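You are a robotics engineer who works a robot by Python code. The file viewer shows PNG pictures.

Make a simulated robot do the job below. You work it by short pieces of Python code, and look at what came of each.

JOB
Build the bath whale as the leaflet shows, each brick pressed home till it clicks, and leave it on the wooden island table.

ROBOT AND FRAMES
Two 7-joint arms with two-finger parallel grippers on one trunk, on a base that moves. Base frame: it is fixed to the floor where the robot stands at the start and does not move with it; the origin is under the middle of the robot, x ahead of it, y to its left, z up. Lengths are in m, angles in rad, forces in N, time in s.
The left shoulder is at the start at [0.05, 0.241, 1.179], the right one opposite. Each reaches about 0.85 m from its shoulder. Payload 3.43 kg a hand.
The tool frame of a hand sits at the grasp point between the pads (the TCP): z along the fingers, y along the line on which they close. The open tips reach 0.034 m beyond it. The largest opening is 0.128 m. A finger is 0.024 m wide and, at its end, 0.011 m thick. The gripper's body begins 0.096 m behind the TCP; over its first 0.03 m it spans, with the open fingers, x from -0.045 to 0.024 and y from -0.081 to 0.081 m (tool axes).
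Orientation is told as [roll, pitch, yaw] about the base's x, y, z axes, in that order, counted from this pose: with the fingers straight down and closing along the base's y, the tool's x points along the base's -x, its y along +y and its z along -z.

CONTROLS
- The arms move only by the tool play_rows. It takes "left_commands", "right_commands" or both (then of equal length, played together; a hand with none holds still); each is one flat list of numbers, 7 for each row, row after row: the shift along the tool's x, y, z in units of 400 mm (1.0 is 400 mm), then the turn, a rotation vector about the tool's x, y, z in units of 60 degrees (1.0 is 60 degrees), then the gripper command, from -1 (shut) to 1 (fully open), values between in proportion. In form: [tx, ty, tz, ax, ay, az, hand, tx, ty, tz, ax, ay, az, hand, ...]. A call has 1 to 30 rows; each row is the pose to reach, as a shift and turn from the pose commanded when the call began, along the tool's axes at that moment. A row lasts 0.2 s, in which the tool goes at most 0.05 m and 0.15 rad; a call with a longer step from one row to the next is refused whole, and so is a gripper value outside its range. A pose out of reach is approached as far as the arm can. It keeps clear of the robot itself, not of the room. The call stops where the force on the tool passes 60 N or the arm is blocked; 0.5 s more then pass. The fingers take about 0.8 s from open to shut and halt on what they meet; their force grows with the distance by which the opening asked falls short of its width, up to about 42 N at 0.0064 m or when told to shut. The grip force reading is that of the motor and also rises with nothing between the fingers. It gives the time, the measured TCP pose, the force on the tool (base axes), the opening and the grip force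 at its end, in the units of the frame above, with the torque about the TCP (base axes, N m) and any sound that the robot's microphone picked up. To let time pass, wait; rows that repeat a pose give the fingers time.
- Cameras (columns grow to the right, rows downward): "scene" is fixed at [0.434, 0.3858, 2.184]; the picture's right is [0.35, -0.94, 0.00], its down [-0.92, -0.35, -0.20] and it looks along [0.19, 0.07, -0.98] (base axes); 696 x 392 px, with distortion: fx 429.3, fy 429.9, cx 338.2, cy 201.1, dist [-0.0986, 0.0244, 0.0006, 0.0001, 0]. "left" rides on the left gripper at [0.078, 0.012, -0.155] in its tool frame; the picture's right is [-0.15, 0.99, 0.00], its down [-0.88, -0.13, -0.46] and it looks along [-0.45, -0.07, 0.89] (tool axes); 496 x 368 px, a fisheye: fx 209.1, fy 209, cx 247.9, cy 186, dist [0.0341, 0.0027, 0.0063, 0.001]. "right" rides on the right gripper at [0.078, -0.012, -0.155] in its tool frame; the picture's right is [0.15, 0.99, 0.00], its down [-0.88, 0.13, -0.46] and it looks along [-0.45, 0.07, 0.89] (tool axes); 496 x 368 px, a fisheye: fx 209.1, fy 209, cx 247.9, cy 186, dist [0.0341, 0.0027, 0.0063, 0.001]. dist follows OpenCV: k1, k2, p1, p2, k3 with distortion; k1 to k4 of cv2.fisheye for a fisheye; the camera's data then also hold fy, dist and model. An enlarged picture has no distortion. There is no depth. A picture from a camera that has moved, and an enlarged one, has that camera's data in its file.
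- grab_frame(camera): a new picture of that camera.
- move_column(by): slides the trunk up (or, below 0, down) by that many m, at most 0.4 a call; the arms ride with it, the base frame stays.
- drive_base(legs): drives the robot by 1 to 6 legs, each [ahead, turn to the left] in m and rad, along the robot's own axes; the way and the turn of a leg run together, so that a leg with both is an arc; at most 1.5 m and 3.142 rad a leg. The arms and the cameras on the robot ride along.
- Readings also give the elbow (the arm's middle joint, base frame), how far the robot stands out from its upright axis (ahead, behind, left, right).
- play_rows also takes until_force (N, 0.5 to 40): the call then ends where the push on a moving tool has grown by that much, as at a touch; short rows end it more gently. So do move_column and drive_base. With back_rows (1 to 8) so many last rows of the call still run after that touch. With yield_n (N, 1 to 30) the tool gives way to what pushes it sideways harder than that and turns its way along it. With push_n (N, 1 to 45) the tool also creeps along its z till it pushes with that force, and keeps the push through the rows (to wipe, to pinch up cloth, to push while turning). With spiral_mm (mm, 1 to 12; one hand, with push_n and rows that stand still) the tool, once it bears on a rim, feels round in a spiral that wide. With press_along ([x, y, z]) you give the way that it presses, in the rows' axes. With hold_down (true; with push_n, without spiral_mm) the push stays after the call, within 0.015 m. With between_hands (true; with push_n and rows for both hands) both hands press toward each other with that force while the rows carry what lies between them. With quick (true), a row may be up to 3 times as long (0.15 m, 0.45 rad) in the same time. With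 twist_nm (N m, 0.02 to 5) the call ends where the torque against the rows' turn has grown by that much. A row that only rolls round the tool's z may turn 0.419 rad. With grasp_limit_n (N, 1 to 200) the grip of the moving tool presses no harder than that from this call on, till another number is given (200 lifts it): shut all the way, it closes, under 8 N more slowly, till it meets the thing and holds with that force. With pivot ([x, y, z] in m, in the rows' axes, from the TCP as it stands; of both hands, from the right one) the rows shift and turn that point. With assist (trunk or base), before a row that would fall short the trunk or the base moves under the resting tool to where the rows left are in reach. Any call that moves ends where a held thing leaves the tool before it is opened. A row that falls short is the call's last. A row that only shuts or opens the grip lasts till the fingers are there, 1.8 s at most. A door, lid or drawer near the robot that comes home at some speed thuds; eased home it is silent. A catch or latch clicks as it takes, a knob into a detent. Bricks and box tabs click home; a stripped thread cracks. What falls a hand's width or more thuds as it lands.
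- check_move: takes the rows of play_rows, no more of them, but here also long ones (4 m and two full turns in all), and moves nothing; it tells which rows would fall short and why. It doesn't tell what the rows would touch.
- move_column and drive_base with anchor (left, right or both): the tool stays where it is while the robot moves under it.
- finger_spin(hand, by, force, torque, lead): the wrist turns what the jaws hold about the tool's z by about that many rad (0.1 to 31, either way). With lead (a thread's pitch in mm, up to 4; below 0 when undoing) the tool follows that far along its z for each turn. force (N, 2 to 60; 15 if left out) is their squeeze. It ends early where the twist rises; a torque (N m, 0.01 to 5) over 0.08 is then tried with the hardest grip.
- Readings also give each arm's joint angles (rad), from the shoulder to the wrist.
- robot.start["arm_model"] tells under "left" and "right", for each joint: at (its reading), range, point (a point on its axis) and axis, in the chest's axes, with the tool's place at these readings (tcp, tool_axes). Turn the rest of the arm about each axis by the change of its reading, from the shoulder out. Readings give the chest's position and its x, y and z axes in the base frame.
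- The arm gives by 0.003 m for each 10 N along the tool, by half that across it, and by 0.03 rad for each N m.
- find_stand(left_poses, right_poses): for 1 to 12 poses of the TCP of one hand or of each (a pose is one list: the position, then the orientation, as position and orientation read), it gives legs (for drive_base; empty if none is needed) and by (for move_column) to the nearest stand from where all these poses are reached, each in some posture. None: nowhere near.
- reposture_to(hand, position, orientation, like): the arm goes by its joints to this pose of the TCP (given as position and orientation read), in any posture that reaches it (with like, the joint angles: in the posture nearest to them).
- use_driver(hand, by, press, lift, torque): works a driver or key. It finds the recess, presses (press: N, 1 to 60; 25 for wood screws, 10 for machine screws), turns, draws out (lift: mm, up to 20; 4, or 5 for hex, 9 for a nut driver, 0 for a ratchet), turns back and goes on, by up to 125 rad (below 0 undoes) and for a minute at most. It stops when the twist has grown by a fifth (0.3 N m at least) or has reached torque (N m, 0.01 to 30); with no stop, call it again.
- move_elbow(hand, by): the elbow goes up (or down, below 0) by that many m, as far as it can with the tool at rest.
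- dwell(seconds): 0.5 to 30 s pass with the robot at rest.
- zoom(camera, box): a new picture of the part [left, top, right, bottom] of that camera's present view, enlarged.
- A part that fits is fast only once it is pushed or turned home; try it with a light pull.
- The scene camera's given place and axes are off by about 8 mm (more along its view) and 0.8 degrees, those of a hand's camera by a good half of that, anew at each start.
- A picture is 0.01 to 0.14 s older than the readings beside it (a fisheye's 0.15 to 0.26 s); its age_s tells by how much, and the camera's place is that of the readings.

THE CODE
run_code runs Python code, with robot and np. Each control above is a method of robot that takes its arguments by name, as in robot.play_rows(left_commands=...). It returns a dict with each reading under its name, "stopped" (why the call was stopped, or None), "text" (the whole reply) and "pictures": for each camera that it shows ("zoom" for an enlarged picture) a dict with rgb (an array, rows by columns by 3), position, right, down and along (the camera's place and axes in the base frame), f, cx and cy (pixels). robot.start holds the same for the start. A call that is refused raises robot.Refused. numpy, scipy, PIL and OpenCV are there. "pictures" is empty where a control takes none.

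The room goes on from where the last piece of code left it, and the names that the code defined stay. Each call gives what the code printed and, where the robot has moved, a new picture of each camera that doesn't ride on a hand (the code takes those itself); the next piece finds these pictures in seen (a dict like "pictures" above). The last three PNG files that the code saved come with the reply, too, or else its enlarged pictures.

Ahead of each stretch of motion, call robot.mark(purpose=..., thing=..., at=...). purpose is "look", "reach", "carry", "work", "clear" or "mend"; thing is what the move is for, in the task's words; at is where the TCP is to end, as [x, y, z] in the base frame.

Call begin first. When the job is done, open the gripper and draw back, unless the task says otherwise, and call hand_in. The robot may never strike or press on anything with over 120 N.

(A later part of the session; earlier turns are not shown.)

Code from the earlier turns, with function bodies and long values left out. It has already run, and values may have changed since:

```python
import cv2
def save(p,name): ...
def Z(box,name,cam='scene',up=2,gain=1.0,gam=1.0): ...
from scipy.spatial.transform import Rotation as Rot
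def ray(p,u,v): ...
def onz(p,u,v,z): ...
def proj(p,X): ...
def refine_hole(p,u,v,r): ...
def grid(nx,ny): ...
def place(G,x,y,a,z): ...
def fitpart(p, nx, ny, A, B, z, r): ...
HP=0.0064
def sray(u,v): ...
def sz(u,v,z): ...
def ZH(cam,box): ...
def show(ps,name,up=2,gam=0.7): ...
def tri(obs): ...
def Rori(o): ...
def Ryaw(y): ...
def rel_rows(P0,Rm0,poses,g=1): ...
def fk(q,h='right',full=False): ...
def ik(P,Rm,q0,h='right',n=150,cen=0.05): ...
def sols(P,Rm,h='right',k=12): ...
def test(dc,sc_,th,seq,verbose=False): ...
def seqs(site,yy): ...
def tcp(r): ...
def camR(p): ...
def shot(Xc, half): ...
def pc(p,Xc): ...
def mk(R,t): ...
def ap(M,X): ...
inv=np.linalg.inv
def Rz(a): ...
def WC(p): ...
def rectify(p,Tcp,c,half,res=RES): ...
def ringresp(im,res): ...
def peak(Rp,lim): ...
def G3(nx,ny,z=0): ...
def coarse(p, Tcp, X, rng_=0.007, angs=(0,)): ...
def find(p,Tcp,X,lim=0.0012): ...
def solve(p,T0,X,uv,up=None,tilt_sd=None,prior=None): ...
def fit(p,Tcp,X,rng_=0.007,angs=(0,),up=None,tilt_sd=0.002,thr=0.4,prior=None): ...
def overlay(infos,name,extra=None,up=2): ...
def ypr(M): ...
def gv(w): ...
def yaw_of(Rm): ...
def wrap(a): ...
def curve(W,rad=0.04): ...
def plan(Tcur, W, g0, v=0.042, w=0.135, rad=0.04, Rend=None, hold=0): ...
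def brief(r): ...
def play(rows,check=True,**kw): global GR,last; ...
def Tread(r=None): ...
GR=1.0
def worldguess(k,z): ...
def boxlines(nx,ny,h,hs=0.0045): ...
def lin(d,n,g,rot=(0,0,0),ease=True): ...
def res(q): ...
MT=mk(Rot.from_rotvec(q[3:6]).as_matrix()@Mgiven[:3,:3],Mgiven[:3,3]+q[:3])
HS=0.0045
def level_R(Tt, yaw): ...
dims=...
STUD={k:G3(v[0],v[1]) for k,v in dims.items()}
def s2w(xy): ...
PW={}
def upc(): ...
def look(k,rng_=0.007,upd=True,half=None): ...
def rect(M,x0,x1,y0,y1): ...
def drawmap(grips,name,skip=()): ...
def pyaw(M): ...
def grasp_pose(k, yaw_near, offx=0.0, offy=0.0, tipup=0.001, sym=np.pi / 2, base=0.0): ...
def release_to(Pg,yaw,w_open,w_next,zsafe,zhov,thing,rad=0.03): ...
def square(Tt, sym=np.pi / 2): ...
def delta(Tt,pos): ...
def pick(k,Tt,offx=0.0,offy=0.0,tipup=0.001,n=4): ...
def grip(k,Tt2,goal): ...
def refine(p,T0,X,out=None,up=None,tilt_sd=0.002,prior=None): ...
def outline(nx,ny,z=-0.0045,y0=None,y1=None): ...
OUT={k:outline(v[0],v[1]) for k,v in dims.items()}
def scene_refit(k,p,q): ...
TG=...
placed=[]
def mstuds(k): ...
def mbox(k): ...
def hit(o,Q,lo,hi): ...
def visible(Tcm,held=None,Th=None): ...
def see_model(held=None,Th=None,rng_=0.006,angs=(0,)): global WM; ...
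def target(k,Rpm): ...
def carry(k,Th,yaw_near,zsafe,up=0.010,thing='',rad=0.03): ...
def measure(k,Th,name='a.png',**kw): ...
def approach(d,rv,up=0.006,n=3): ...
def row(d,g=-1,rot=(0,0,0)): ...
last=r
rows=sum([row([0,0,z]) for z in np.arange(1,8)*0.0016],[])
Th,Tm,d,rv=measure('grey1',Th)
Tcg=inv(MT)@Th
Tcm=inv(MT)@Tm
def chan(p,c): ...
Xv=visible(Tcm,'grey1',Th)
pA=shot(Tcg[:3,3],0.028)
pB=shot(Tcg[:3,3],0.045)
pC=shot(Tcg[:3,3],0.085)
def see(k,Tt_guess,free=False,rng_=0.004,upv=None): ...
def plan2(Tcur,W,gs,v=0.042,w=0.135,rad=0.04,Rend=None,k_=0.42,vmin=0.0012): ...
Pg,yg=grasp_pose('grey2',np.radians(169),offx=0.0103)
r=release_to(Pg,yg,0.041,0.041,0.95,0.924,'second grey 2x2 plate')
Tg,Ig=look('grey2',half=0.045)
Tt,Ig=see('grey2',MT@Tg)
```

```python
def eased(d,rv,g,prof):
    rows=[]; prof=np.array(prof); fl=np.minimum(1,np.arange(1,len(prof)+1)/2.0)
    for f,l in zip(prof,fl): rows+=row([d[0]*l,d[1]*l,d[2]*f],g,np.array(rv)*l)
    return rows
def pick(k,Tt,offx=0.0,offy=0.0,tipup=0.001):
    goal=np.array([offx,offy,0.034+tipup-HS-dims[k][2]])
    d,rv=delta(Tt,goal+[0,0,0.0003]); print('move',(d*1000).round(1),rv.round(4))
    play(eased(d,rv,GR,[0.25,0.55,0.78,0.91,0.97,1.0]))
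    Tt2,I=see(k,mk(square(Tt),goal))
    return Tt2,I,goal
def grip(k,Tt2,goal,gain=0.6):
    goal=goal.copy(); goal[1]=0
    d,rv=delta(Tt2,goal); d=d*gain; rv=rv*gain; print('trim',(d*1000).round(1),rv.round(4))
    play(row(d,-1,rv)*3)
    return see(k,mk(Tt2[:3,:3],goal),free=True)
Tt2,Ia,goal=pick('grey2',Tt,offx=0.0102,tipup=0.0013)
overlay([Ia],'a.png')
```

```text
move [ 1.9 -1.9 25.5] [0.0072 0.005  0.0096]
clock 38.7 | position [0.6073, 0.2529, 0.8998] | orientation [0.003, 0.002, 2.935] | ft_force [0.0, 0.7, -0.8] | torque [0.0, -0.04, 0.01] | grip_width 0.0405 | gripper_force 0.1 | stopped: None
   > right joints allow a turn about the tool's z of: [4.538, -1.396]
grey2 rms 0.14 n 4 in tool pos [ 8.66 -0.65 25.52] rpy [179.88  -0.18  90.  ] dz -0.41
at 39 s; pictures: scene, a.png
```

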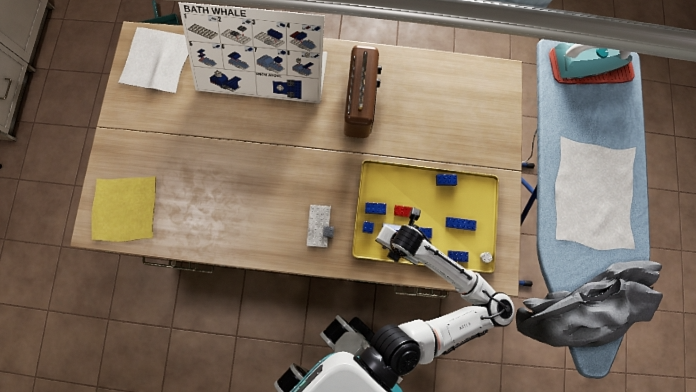

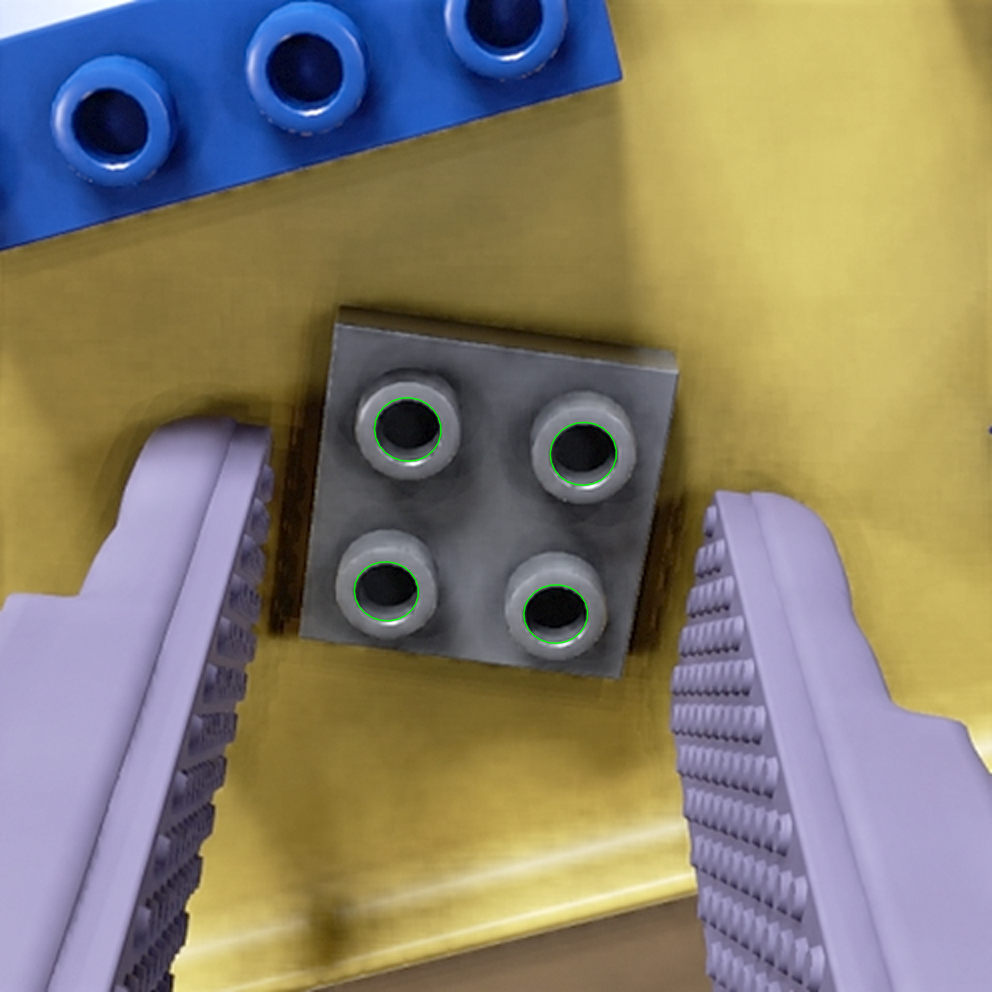

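```python
def grip(k,Tt2,goal,gain=(0.9,0.7,0.6)):
    goal=goal.copy(); goal[1]=0
    d,rv=delta(Tt2,goal); d=d*gain; rv=rv*0.5; print('trim',(d*1000).round(1),rv.round(4))
    play(row(d,GR,rv)+row(d,-1,rv)*2,check=False)
    return see(k,mk(Tt2[:3,:3],goal),free=True)
Th,Ia=grip('grey2',Tt2,goal,gain=(1.1,0.7,0.6))
overlay([Ia],'b.png')
if Th[0,3]>0.009 and abs(last['right_grip_width']-0.031)<0.002:
    r=carry('grey2',Th,np.radians(104.5),0.945,up=0.012,thing='second grey 2x2 plate')
    Th,Tm,d,rv=measure('grey2',Th)
```

```text
trim [-1.6 -0.4  0.7] [ 0.0016 -0.001   0.    ]
clock 39.5 | position [0.6048, 0.255, 0.899] | orientation [0.003, 0.002, 2.935] | ft_force [0.0, 0.5, 0.2] | torque [-0.01, 0.0, -0.02] | grip_width 0.0307 | gripper_force 42.1 | stopped: None
   > right joints allow a turn about the tool's z of: [4.538, -1.396]
grey2 rms 0.15 n 4 in tool pos [10.97 -0.03 23.52] rpy [179.84  -0.31  90.82] dz -0.08
15 rows [168.1631 105.3833]
clock 42.6 | position [0.5764, 0.531, 0.9127] | orientation [0.002, 0.005, 1.841] | ft_force [-0.3, 0.2, 1.1] | torque [-0.01, 0.01, -0.03] | grip_width 0.0307 | gripper_force 41.7 | stopped: None
   > right joints allow a turn about the tool's z of: [3.142, -2.967]
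grey2 rms 0.27 n 4 in tool pos [10.91 -0.06 23.27] rpy [179.65   0.    90.49] dz 0.03
model rms 0.18 n 31/31 pos [599.41 491.98 869.01] rpy [-0.2   0.08 14.91] moved [-2.6 -1.2 -2.2]
part off its seat (model axes) pos [ 3.9   0.53 14.17] rpy [0.27 0.03 0.08]
tool move to seat [ 0.36  3.9  14.23] [0.0005 0.0046 0.0014]
at 43 s; pictures: scene, b.png, a.png
```

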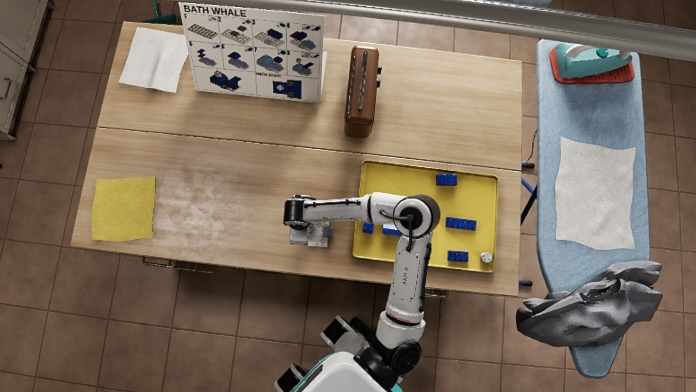

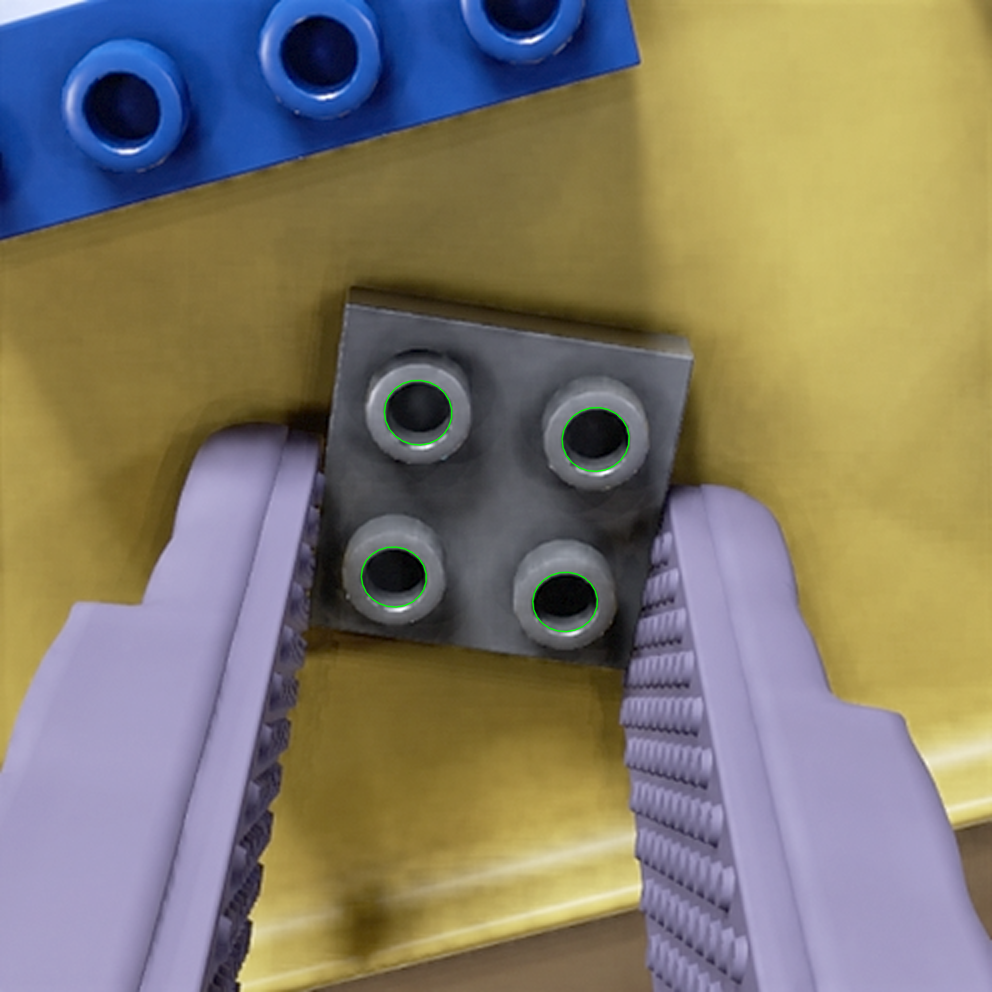

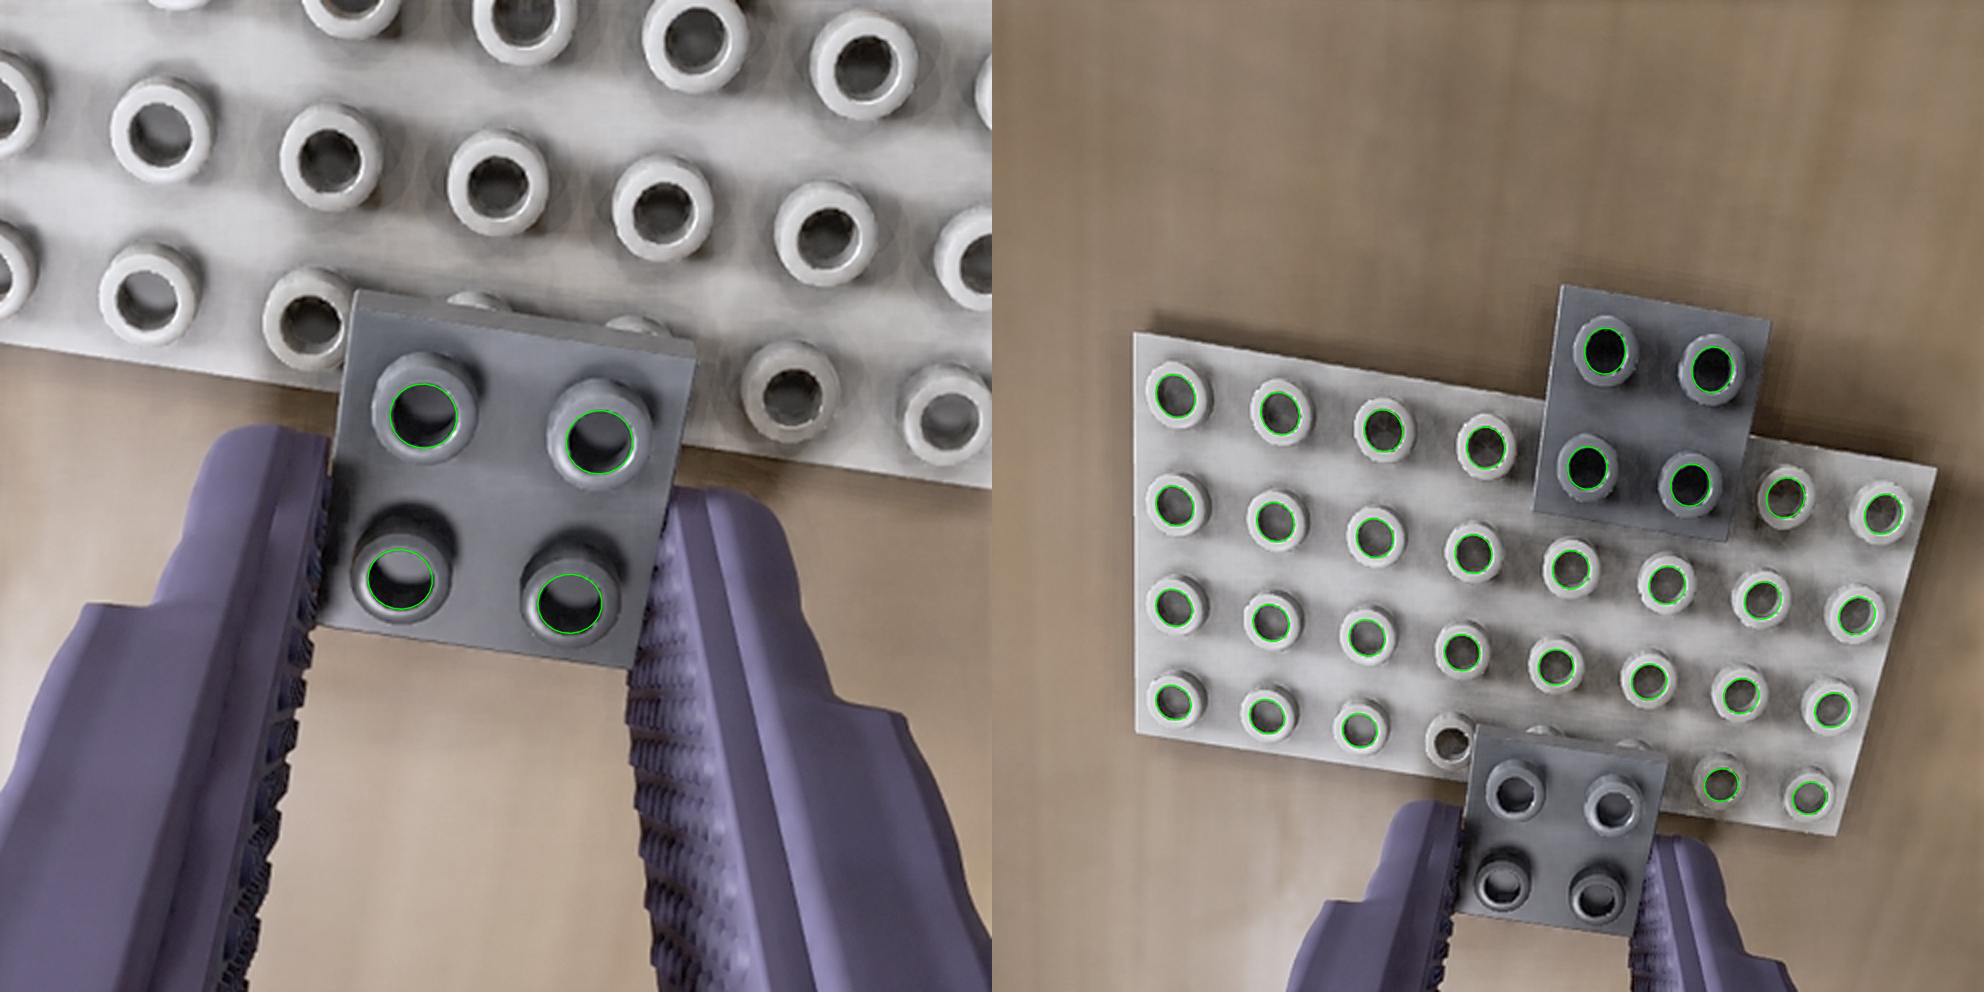

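```python
def approach(d,rv,up=0.0085,gain=1.0):
    dd=np.array([d[0]*gain,d[1]*gain,d[2]-up]); rows=[]
    for f,l in zip([0.3,0.6,0.85,0.96,1.0],[0.6,0.95,1,1,1]): rows+=row([dd[0]*l,dd[1]*l,dd[2]*f],-1,rv*l*0.7)
    return play(rows,check=False)
r=approach(d,rv,gain=0.9)
Th,Tm,d,rv=measure('grey2',Th)
```

```text
clock 44.0 | position [0.5736, 0.5303, 0.908] | orientation [0.002, 0.005, 1.842] | ft_force [-0.6, 0.0, -0.1] | torque [-0.01, -0.01, 0.01] | grip_width 0.0307 | gripper_force 41.9 | stopped: None
   > right joints allow a turn about the tool's z of: [3.142, -2.967]
grey2 rms 0.15 n 4 in tool pos [10.9  -0.06 23.25] rpy [179.43   0.23  90.45] dz -0.07
model rms 0.23 n 32/32 pos [600.4  492.69 871.33] rpy [-0.16  0.1  14.93] moved [1.  0.7 2.3]
part off its seat (model axes) pos [-0.11  0.19  7.13] rpy [0.43 0.24 0.16]
tool move to seat [-0.   -0.04  7.22] [0.0042 0.0076 0.0028]
at 44 s; pictures: scene, a.png
```

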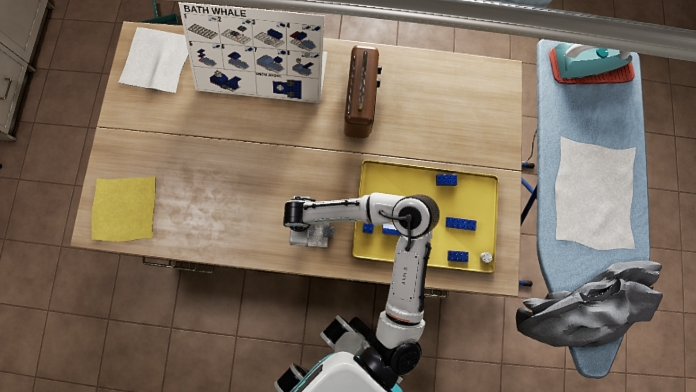

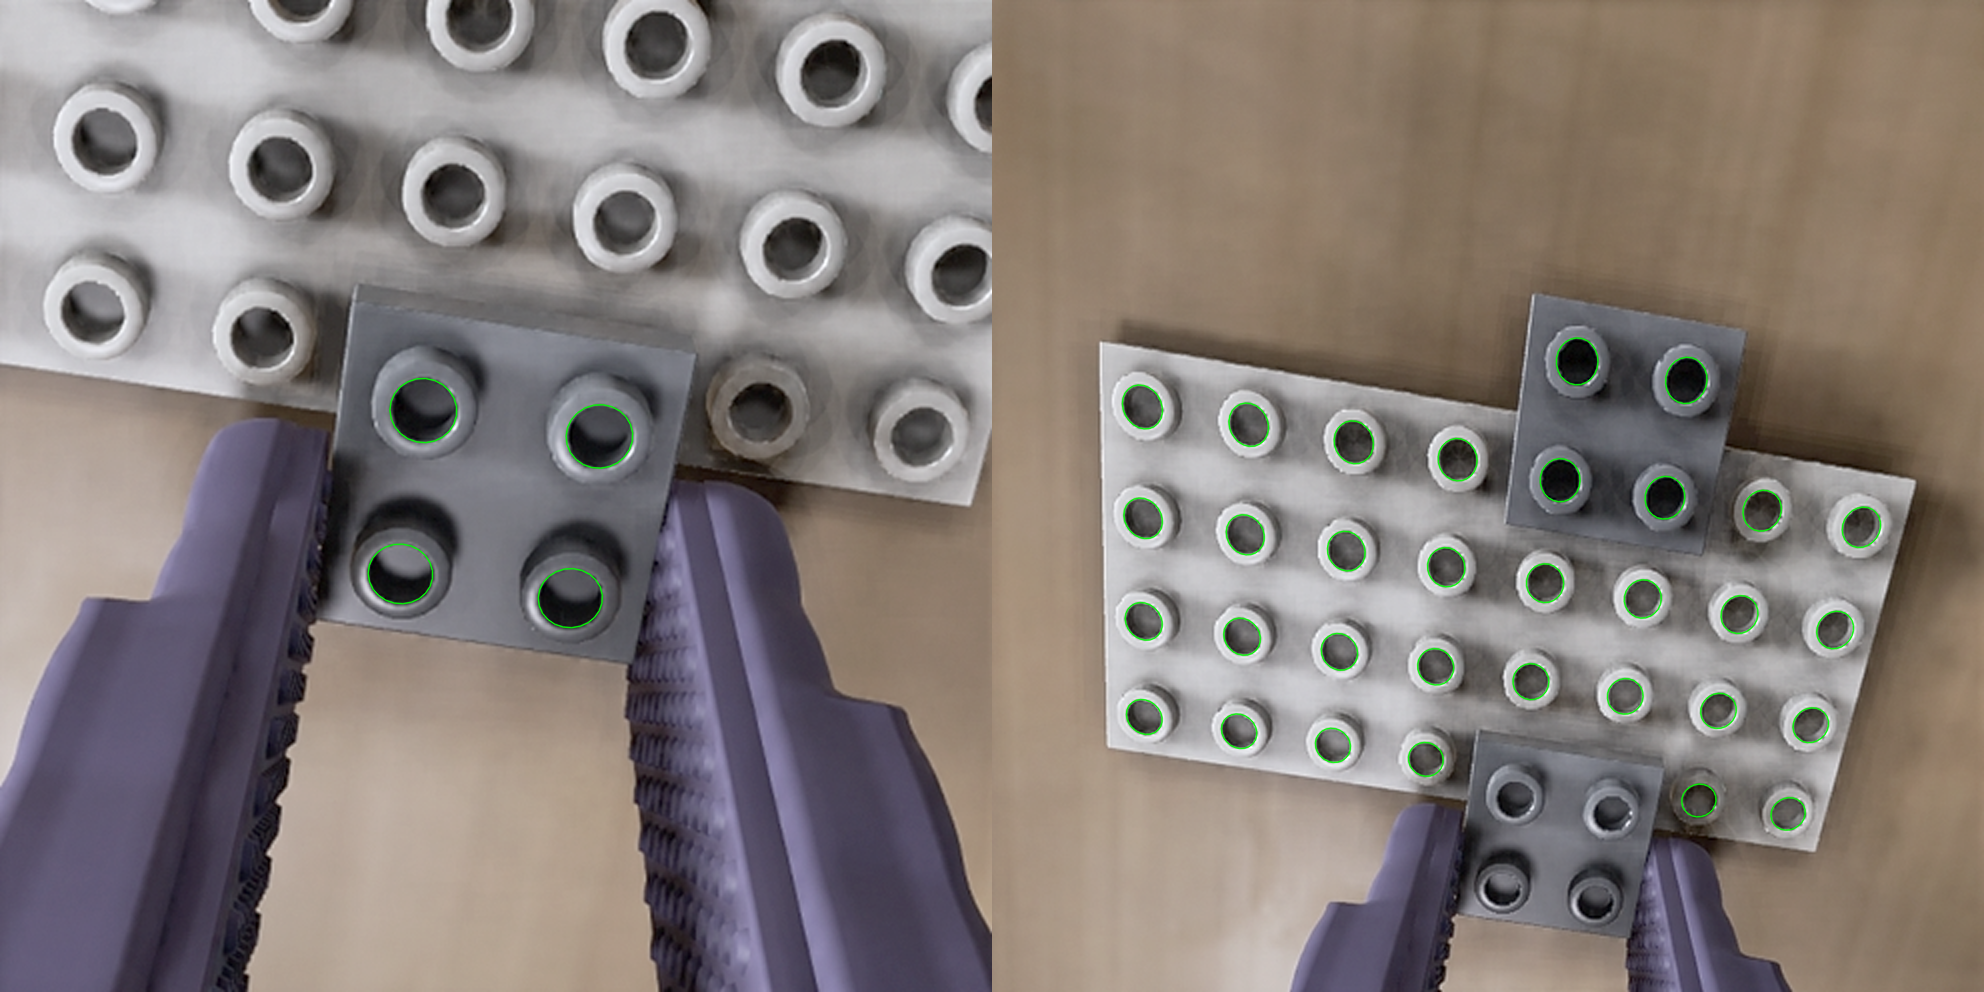

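```python
def down(d,force,extra,lat=0.6,step=0.0016):
    n=int(np.ceil((d[2]+extra)/step)); l=np.array([d[0],d[1],0])*lat
    return play(sum([row(l+[0,0,z]) for z in np.arange(1,n+1)*step],[]),check=False,until_force=force)
robot.mark(purpose='work',thing='second grey 2x2 plate',at=[float(x) for x in ap(Tread(),d)[0]])
r=down(d,6.0,0.006)
Th,Tm,d,rv=measure('grey2',Th)
if 'click' not in r['text'] and d[2]<0.0025:
    r=down([0,0,0.001],20.0,0.011)
    Th,Tm,d,rv=measure('grey2',Th)
```

```text
clock 46.0 | position [0.5723, 0.5296, 0.9018] | orientation [0.004, 0.007, 1.842] | ft_force [-0.1, -0.1, 1.7] | torque [-0.01, -0.04, -0.01] | grip_width 0.0307 | gripper_force 41.8 | stopped: stopped in row 8 (right hand): the force on the tool changed by as much as was asked; the commanded pose now lies on the row's line, as far along as the tool got
   > right joints allow a turn about the tool's z of: [3.142, -2.967]
   > heard: click
   > stopped in row 8 (right hand): the force on the tool changed by as much as was asked; the commanded pose now lies on the row's line, as far along as the tool got
grey2 rms 0.17 n 4 in tool pos [10.82 -0.04 23.5 ] rpy [179.3    0.46  90.47] dz -0.18
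model rms 0.22 n 32/32 pos [598.99 492.03 872.3 ] rpy [-0.24  0.11 14.81] moved [-1.4 -0.7  1. ]
part off its seat (model axes) pos [-0.12  0.14 -0.21] rpy [0.54 0.58 0.25]
tool move to seat [-0.08  0.07 -0.11] [0.01   0.0095 0.0044]
at 46 s; pictures: scene, a.png
```

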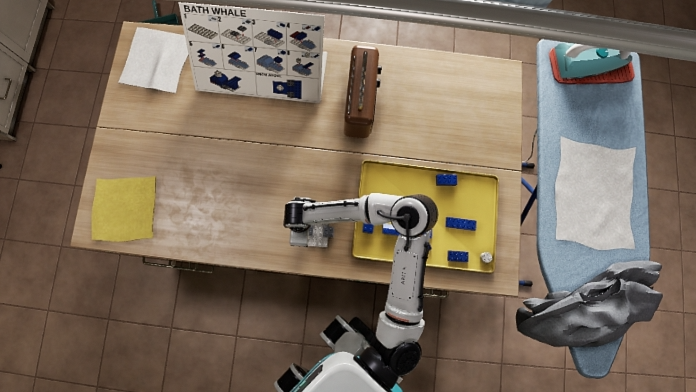

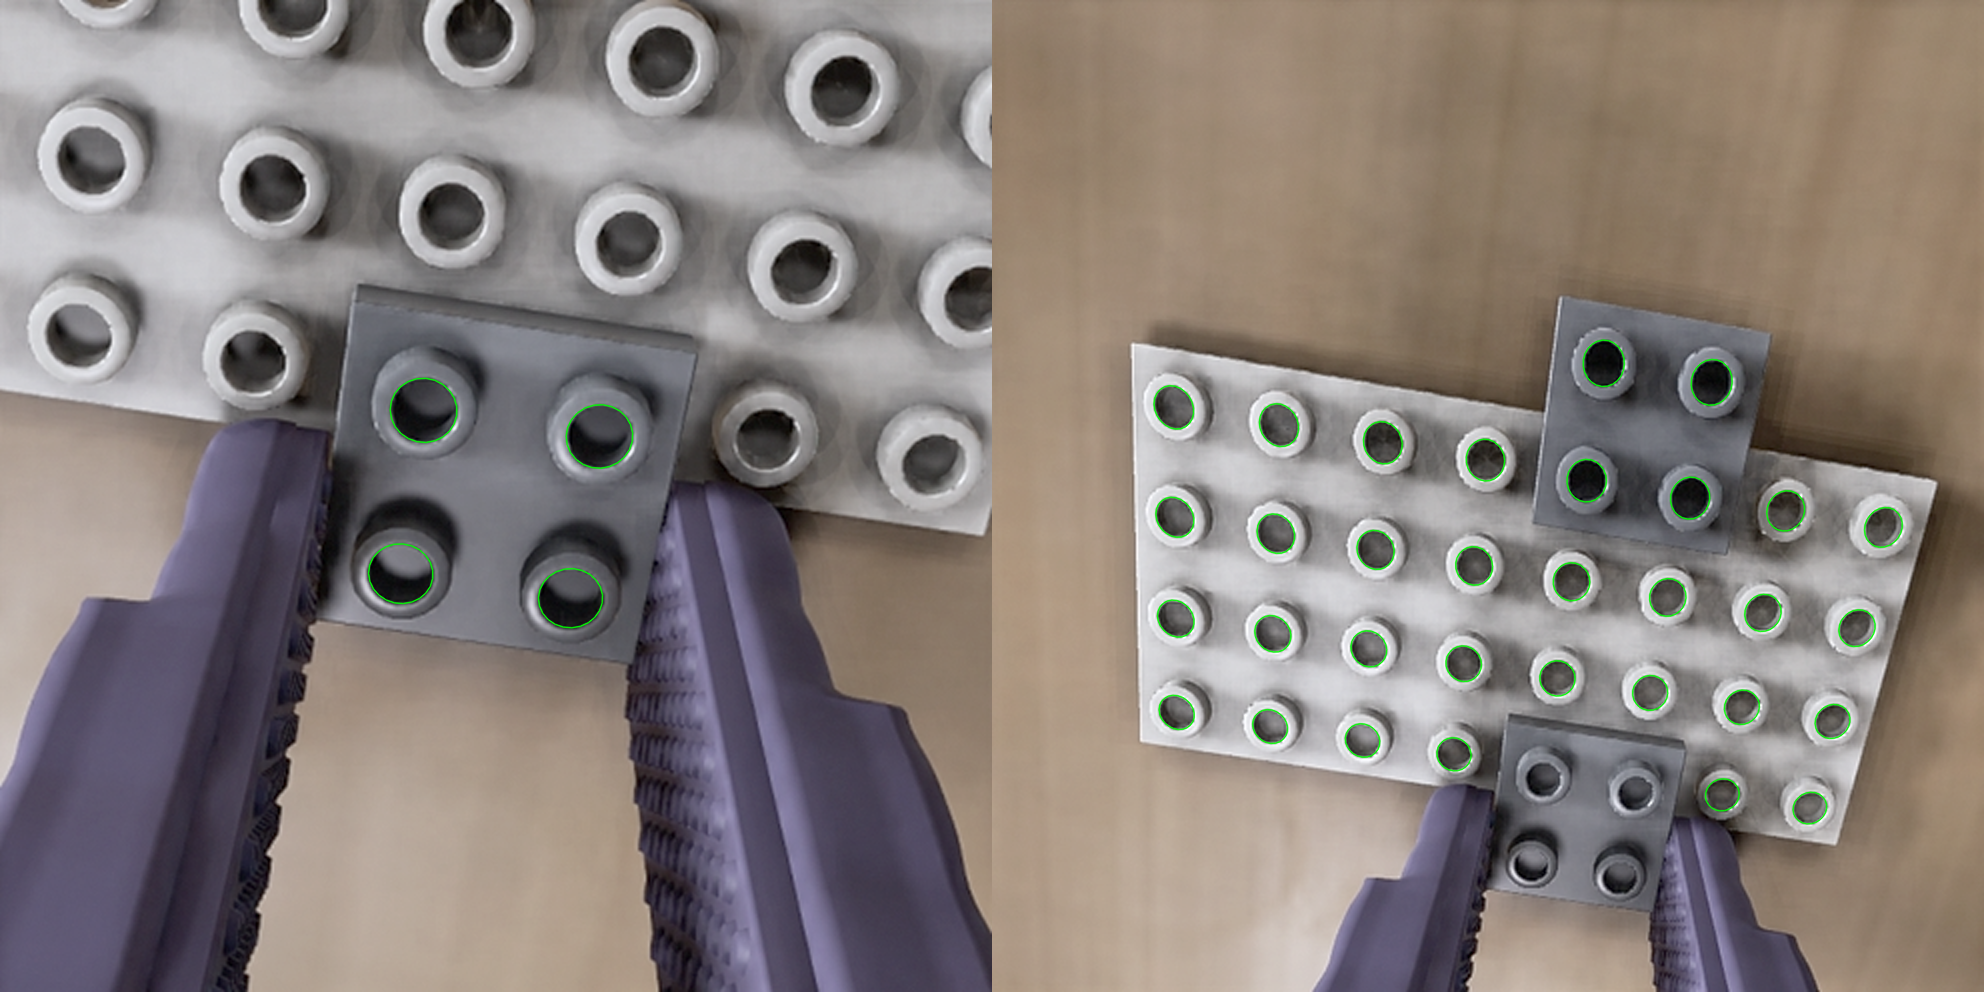

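```python
placed.append('grey2'); PW.pop('grey2')
UPH=None
def see(k,Tt_guess,free=False,rng_=0.004):
    global UPH
    Tc_=inv(MT)@Tt_guess; Ts=[]
    if not free: UPH=upc()
    sd=0.006 if free else 0.002
    for half in (max(0.043,dims[k][0]*0.008+0.012),0.064):
        p=shot(Tc_[:3,3],half); T_,I=fit(p,Tc_,STUD[k],rng_=rng_,up=UPH,tilt_sd=sd); Ts.append((T_,I))
    good=[t for t,I in Ts if I['rms']<0.6] or [Ts[0][0]]
    T_=mk(Rot.from_matrix([t[:3,:3] for t in good]).mean().as_matrix(),np.mean([t[:3,3] for t in good],0)); I=Ts[0][1]
    print(k,'rms %.2f n %d'%(I['rms'],I['ok'].sum()),'in tool',ypr(MT@T_),'dz %.2f'%(((MT@Ts[0][0])[2,3]-(MT@Ts[1][0])[2,3])*1000)); return MT@T_,I
Pg,yg=grasp_pose('brickA',np.radians(105),tipup=0.0125); print(Pg,np.degrees(yg))
r=release_to(Pg,yg,0.043,0.043,0.955,0.932,'blue 2x4 brick (step 3)')
Tg,Ig=look('brickA'); Tt,Ig=see('brickA',MT@Tg)
overlay([Ig],'b.png')
assert Ig['rms']<0.5 and Ig['ok'].sum()>=6
Tt2,Ia,goal=pick('brickA',Tt,tipup=0.0125)
overlay([Ia],'a.png')
```

```text
[0.71   0.3447 0.9111] 106.43124152961877
14 rows
clock 49.2 | position [0.7081, 0.3446, 0.9308] | orientation [-0.004, -0.001, 1.853] | ft_force [-0.7, 1.0, 0.0] | torque [0.0, 0.0, -0.01] | grip_width 0.0429 | gripper_force 0.1 | stopped: None
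   > right joints allow a turn about the tool's z of: [3.491, -2.443]
brickA rms 0.11 n 8 world pos [708.64 343.87 887.62] rpy [  0.01   0.   -73.8 ] moved [-1.3 -0.8 -0.7]
brickA rms 0.15 n 8 in tool pos [ 0.9  -0.16 43.17] rpy [179.77   0.06  -0.06] dz -0.07
move [ 0.9 -0.3 20.1] [-0.0041  0.001  -0.001 ]
clock 50.6 | position [0.7105, 0.3436, 0.911] | orientation [-0.004, -0.003, 1.853] | ft_force [-0.5, 0.6, 0.0] | torque [-0.01, 0.01, -0.01] | grip_width 0.0429 | gripper_force 0.1 | stopped: None
   > right joints allow a turn about the tool's z of: [3.491, -2.443]
brickA rms 0.41 n 8 in tool pos [-0.52  0.21 23.12] rpy [179.79   0.14  -0.11] dz -0.09
at 51 s; pictures: scene, b.png, a.png
```

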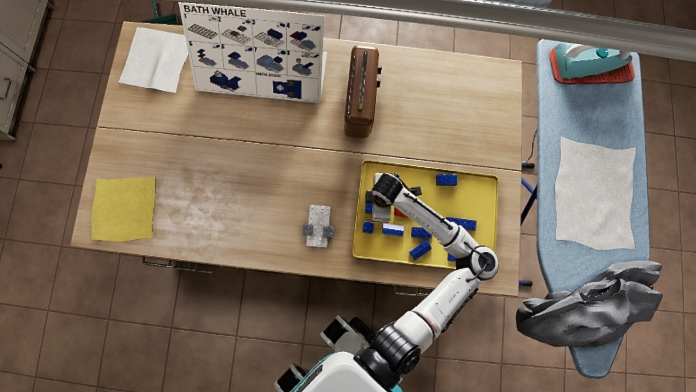

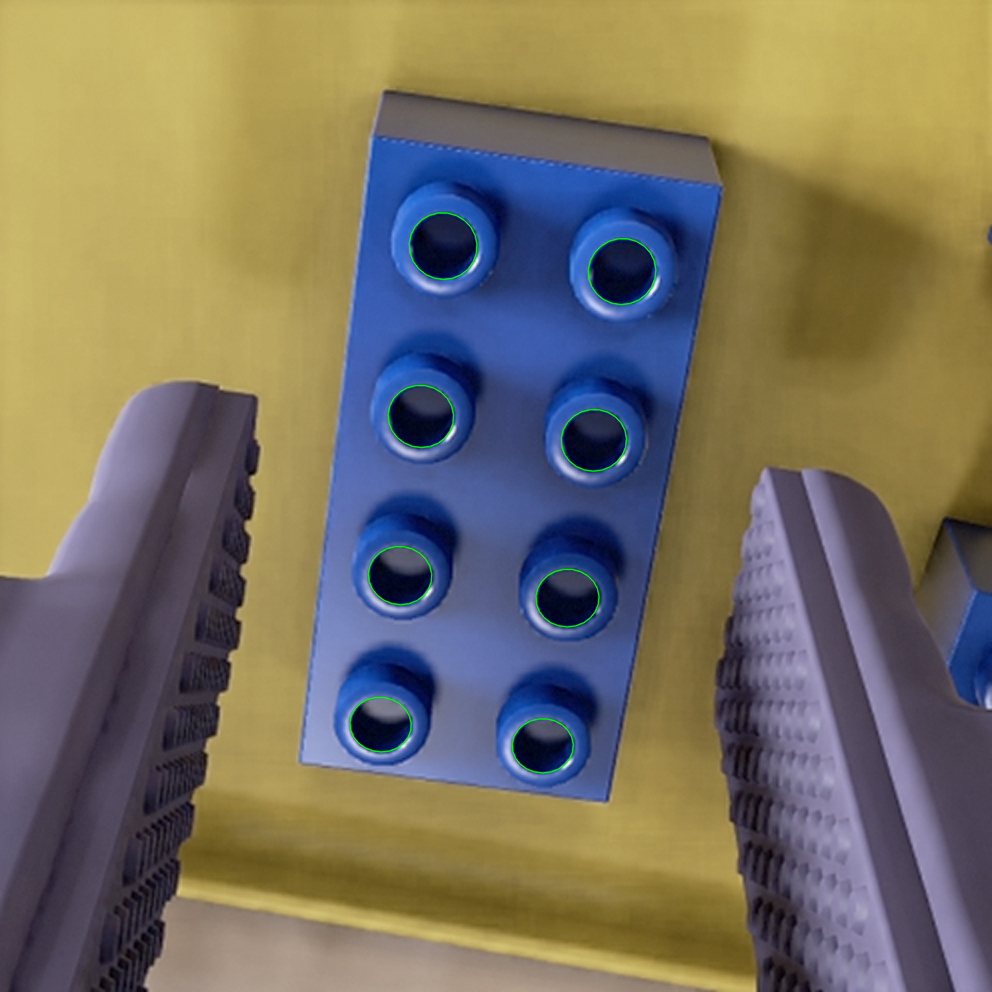

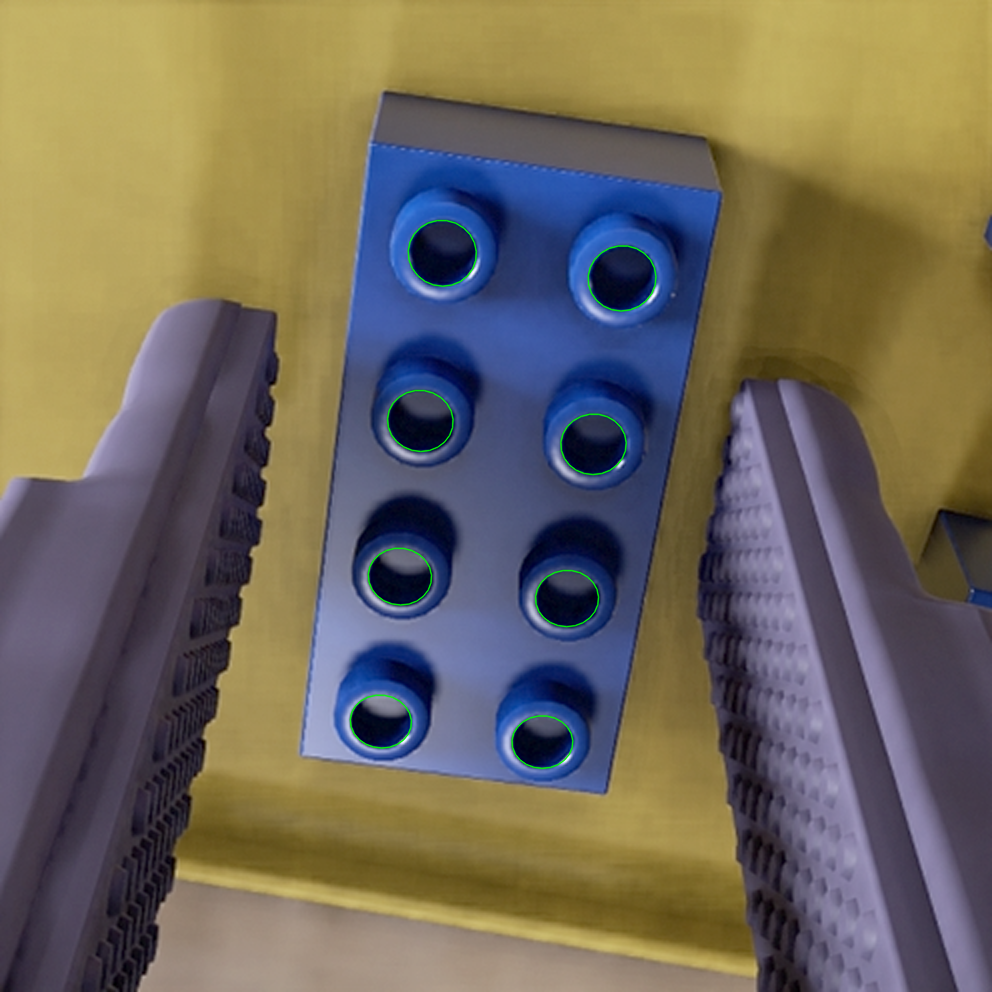

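```python
ringresp_signed=ringresp
def make_ring(c=1.5,wo=0.0,ws=0.0,rin=0.00298,rout=0.00465,pw=1.0):
    def f(im,res):
        L=np.sqrt(np.clip(im,0,255)+4); L=cv2.GaussianBlur(L,(0,0),max(0.6,0.0001/res))
        gx=cv2.Sobel(L,cv2.CV_32F,1,0,ksize=3)/8/(res*1000); gy=cv2.Sobel(L,cv2.CV_32F,0,1,ksize=3)/8/(res*1000)
        xx_,xy_,yy_=(gx*gx).mean(2),(gx*gy).mean(2),(gy*gy).mean(2); m=np.sqrt(xx_+yy_)
        mx=cv2.dilate(m,np.ones((2*max(1,int(0.0003/res))+1,)*2,np.uint8))
        nrm=(m/(mx+c))**pw/(m*m+1e-6)
        a2,b2=(xx_-yy_)*nrm,2*xy_*nrm; t=(xx_+yy_)*nrm
        n=int(0.0053/res)+1; a=np.arange(-n,n+1)*res; xx,yy=np.meshgrid(a,a); rr=np.hypot(xx,yy)+1e-9; sg=max(0.00012,res*0.8)
        w=np.exp(-0.5*((rr-rin)/sg)**2); w/=w.sum(); w2=np.exp(-0.5*((rr-rout)/sg)**2); w=w+wo*w2/w2.sum()
        out=cv2.filter2D(a2,-1,(w*(xx*xx-yy*yy)/rr**2).astype(np.float32))+cv2.filter2D(b2,-1,(w*2*xx*yy/rr**2).astype(np.float32))
        out=out*1.6/(1+wo)
        return out if not ws else (out+ws*ringresp_signed(im,res))/(1+ws)
    return f
pbrick=Ia['p']; Tb=Ia['T']; Tmm=inv(MT)@mk(np.eye(3),[0,0,0])
upg=Tcm[:3,2]
for nm,f in [('signed',ringresp_signed),('u',make_ring()),('u2',make_ring(pw=2)),('u+o',make_ring(wo=1)),('u+o2',make_ring(wo=1,pw=2)),('u+o+s',make_ring(wo=0.7,ws=0.3))]:
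    ringresp=f; s=nm+': '
    T_,I=fit(pbrick,Tb,STUD['brickA'],rng_=0,up=UPH,thr=0.15); s+='brick %s rms %.2f s %.2f |'%(((MT@T_)[:3,3]*1000).round(2),I['rms'],I['s'].min())
    for p in(pA,pB,pC):
        T_,I=fit(p,Tcg,STUD['grey1'],rng_=0,up=upg,tilt_sd=0.001,thr=0.15); T4_,I4_=fit(pC,Tcm,Xv,rng_=0,thr=0.15)
        s+=' %s %.2f'%((((inv(T4_)@T_)[:3,3]-TG['grey1'][:3])*1000).round(2),I['rms'])
    print(s,'white rms %.2f'%I4_['rms'],I4_['s'].min().round(2))
ringresp=ringresp_signed
```

```text
signed: brick [-0.52  0.23 23.08] rms 0.41 s 0.56 | [-0.1   0.39 -0.45] 0.27 [-0.15  0.32 -0.19] 0.08 [-0.02  0.1   0.13] 0.21 white rms 0.07 0.76
u: brick [-0.53  0.28 23.03] rms 0.38 s 0.88 | [-0.09  0.7  -0.84] 0.42 [-0.14  0.5  -0.37] 0.27 [-0.06  0.67 -1.09] 0.12 white rms 0.07 1.03
u2: brick [-0.53  0.28 22.98] rms 0.38 s 0.64 | [-0.09  0.72 -0.81] 0.38 [-0.14  0.51 -0.32] 0.24 [-0.05  0.57 -0.81] 0.11 white rms 0.08 0.77
u+o: brick [-0.56  0.29 23.15] rms 0.31 s 0.77 | [-0.07  0.6  -0.75] 0.26 [-0.11  0.37 -0.2 ] 0.17 [-0.02  0.44 -0.67] 0.08 white rms 0.06 0.77
u+o2: brick [-0.56  0.29 23.12] rms 0.29 s 0.53 | [-0.06  0.62 -0.73] 0.25 [-0.11  0.38 -0.17] 0.16 [-0.01  0.39 -0.53] 0.07 white rms 0.06 0.57
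u+o+s: brick [-0.55  0.28 23.12] rms 0.33 s 0.76 | [-0.07  0.58 -0.72] 0.31 [-0.12  0.4  -0.25] 0.18 [-0.02  0.38 -0.52] 0.04 white rms 0.06 0.82
at 51 s; pictures: none, as the robot has not moved
```

```python
Th,Ia=grip('brickA',Tt2,goal,gain=(0.5,0.5,0.0))
assert abs(last['right_grip_width']-0.031)<0.002
r=carry('brickA',Th,np.radians(15),0.96,up=0.016,thing='blue 2x4 brick (step 3)')
Th,Tm,d,rv=measure('brickA',Th)
```

```text
trim [-0.3  0.1  0. ] [-0.0018  0.0012 -0.0009]
clock 51.7 | position [0.7102, 0.3424, 0.9095] | orientation [0.003, -0.003, 1.853] | ft_force [-0.5, -0.4, -1.2] | torque [0.01, 0.03, 0.01] | grip_width 0.0304 | gripper_force 42.1 | stopped: None
   > right joints allow a turn about the tool's z of: [3.491, -2.443]
brickA rms 0.42 n 8 in tool pos [-1.64 -0.27 22.18] rpy [179.97  -0.02   0.08] dz 0.05
19 rows [106.1691  14.8978]
clock 55.7 | position [0.5658, 0.4834, 0.9298] | orientation [-0.004, -0.001, 0.259] | ft_force [0.6, 0.1, -0.1] | torque [0.0, 0.0, 0.02] | grip_width 0.0304 | gripper_force 42.4 | stopped: None
   > right joints allow a turn about the tool's z of: [1.571, -4.712]
brickA rms 0.27 n 8 in tool pos [-1.84 -0.15 21.95] rpy [-179.98    0.14    0.16] dz -0.12
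model rms 0.10 n 8/8 pos [598.41 492.49 870.27] rpy [-0.16  0.12 14.75] moved [-0.6  0.5 -2. ]
part off its seat (model axes) pos [-0.07 -0.83 18.31] rpy [-0.09 -0.04 -0.08]
tool move to seat [-0.03  0.81 18.31] [-0.0016  0.0007 -0.0013]
at 56 s; pictures: scene, a.png
```

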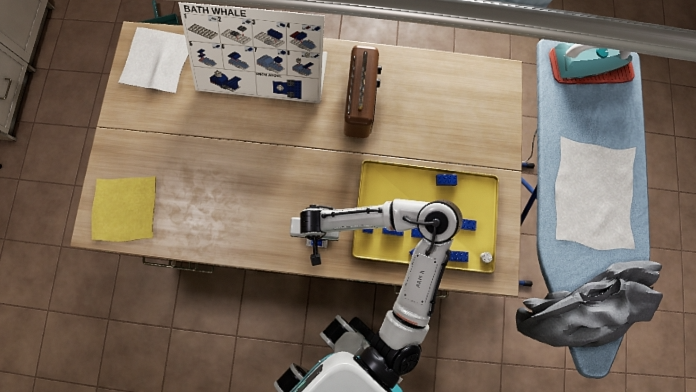

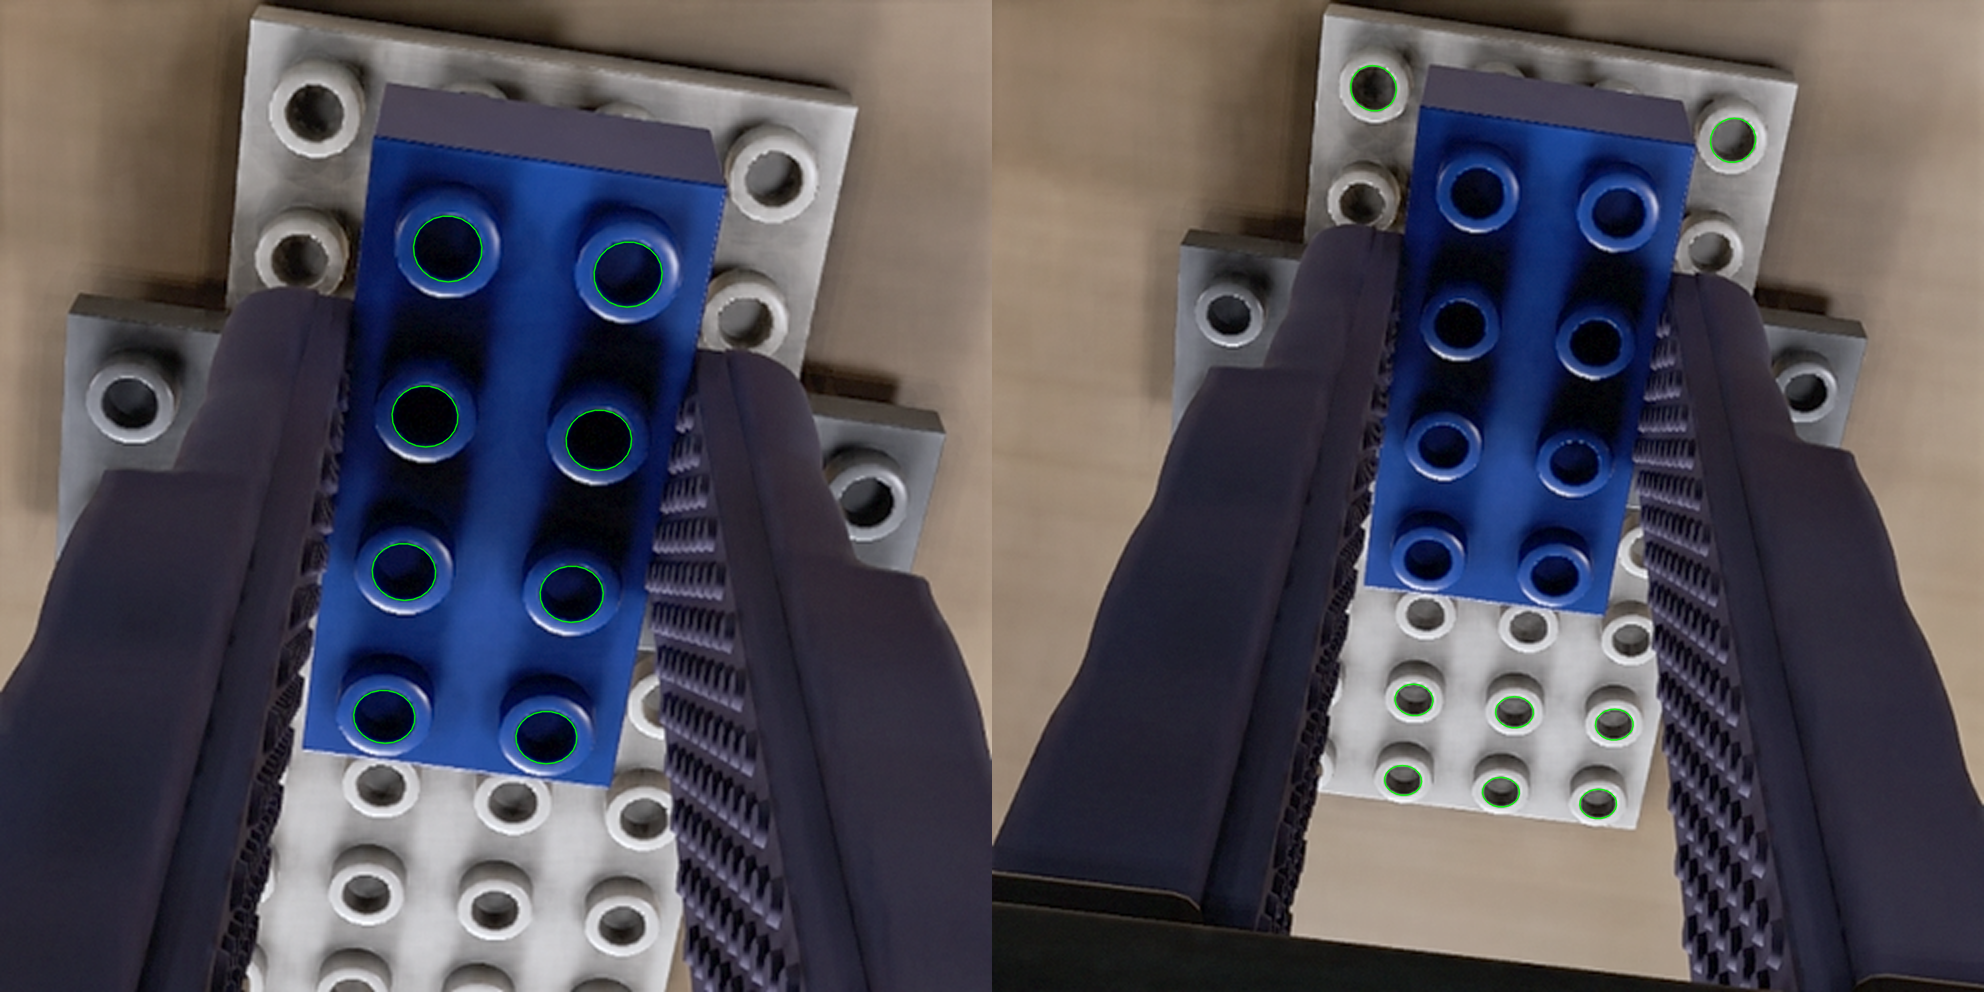

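```python
r=approach(d,rv,up=0.0098,gain=0.8)
Th,Tm,d,rv=measure('brickA',Th)
```

```text
clock 56.8 | position [0.567, 0.4851, 0.9205] | orientation [-0.004, -0.001, 0.259] | ft_force [-0.8, 0.0, 0.2] | torque [-0.03, 0.0, -0.01] | grip_width 0.0304 | gripper_force 42.0 | stopped: None
   > right joints allow a turn about the tool's z of: [1.571, -4.712]
brickA rms 0.27 n 8 in tool pos [-1.83 -0.15 21.93] rpy [-179.98    0.15    0.17] dz -0.09
model rms 0.12 n 10/10 pos [599.14 492.9  869.43] rpy [-0.2   0.11 14.71] moved [ 0.7  0.4 -0.8]
part off its seat (model axes) pos [0.73 0.28 9.88] rpy [-0.05 -0.02 -0.04]
tool move to seat [ 0.75 -0.29  9.87] [-0.0008  0.0004 -0.0006]
at 57 s; pictures: scene, a.png
```

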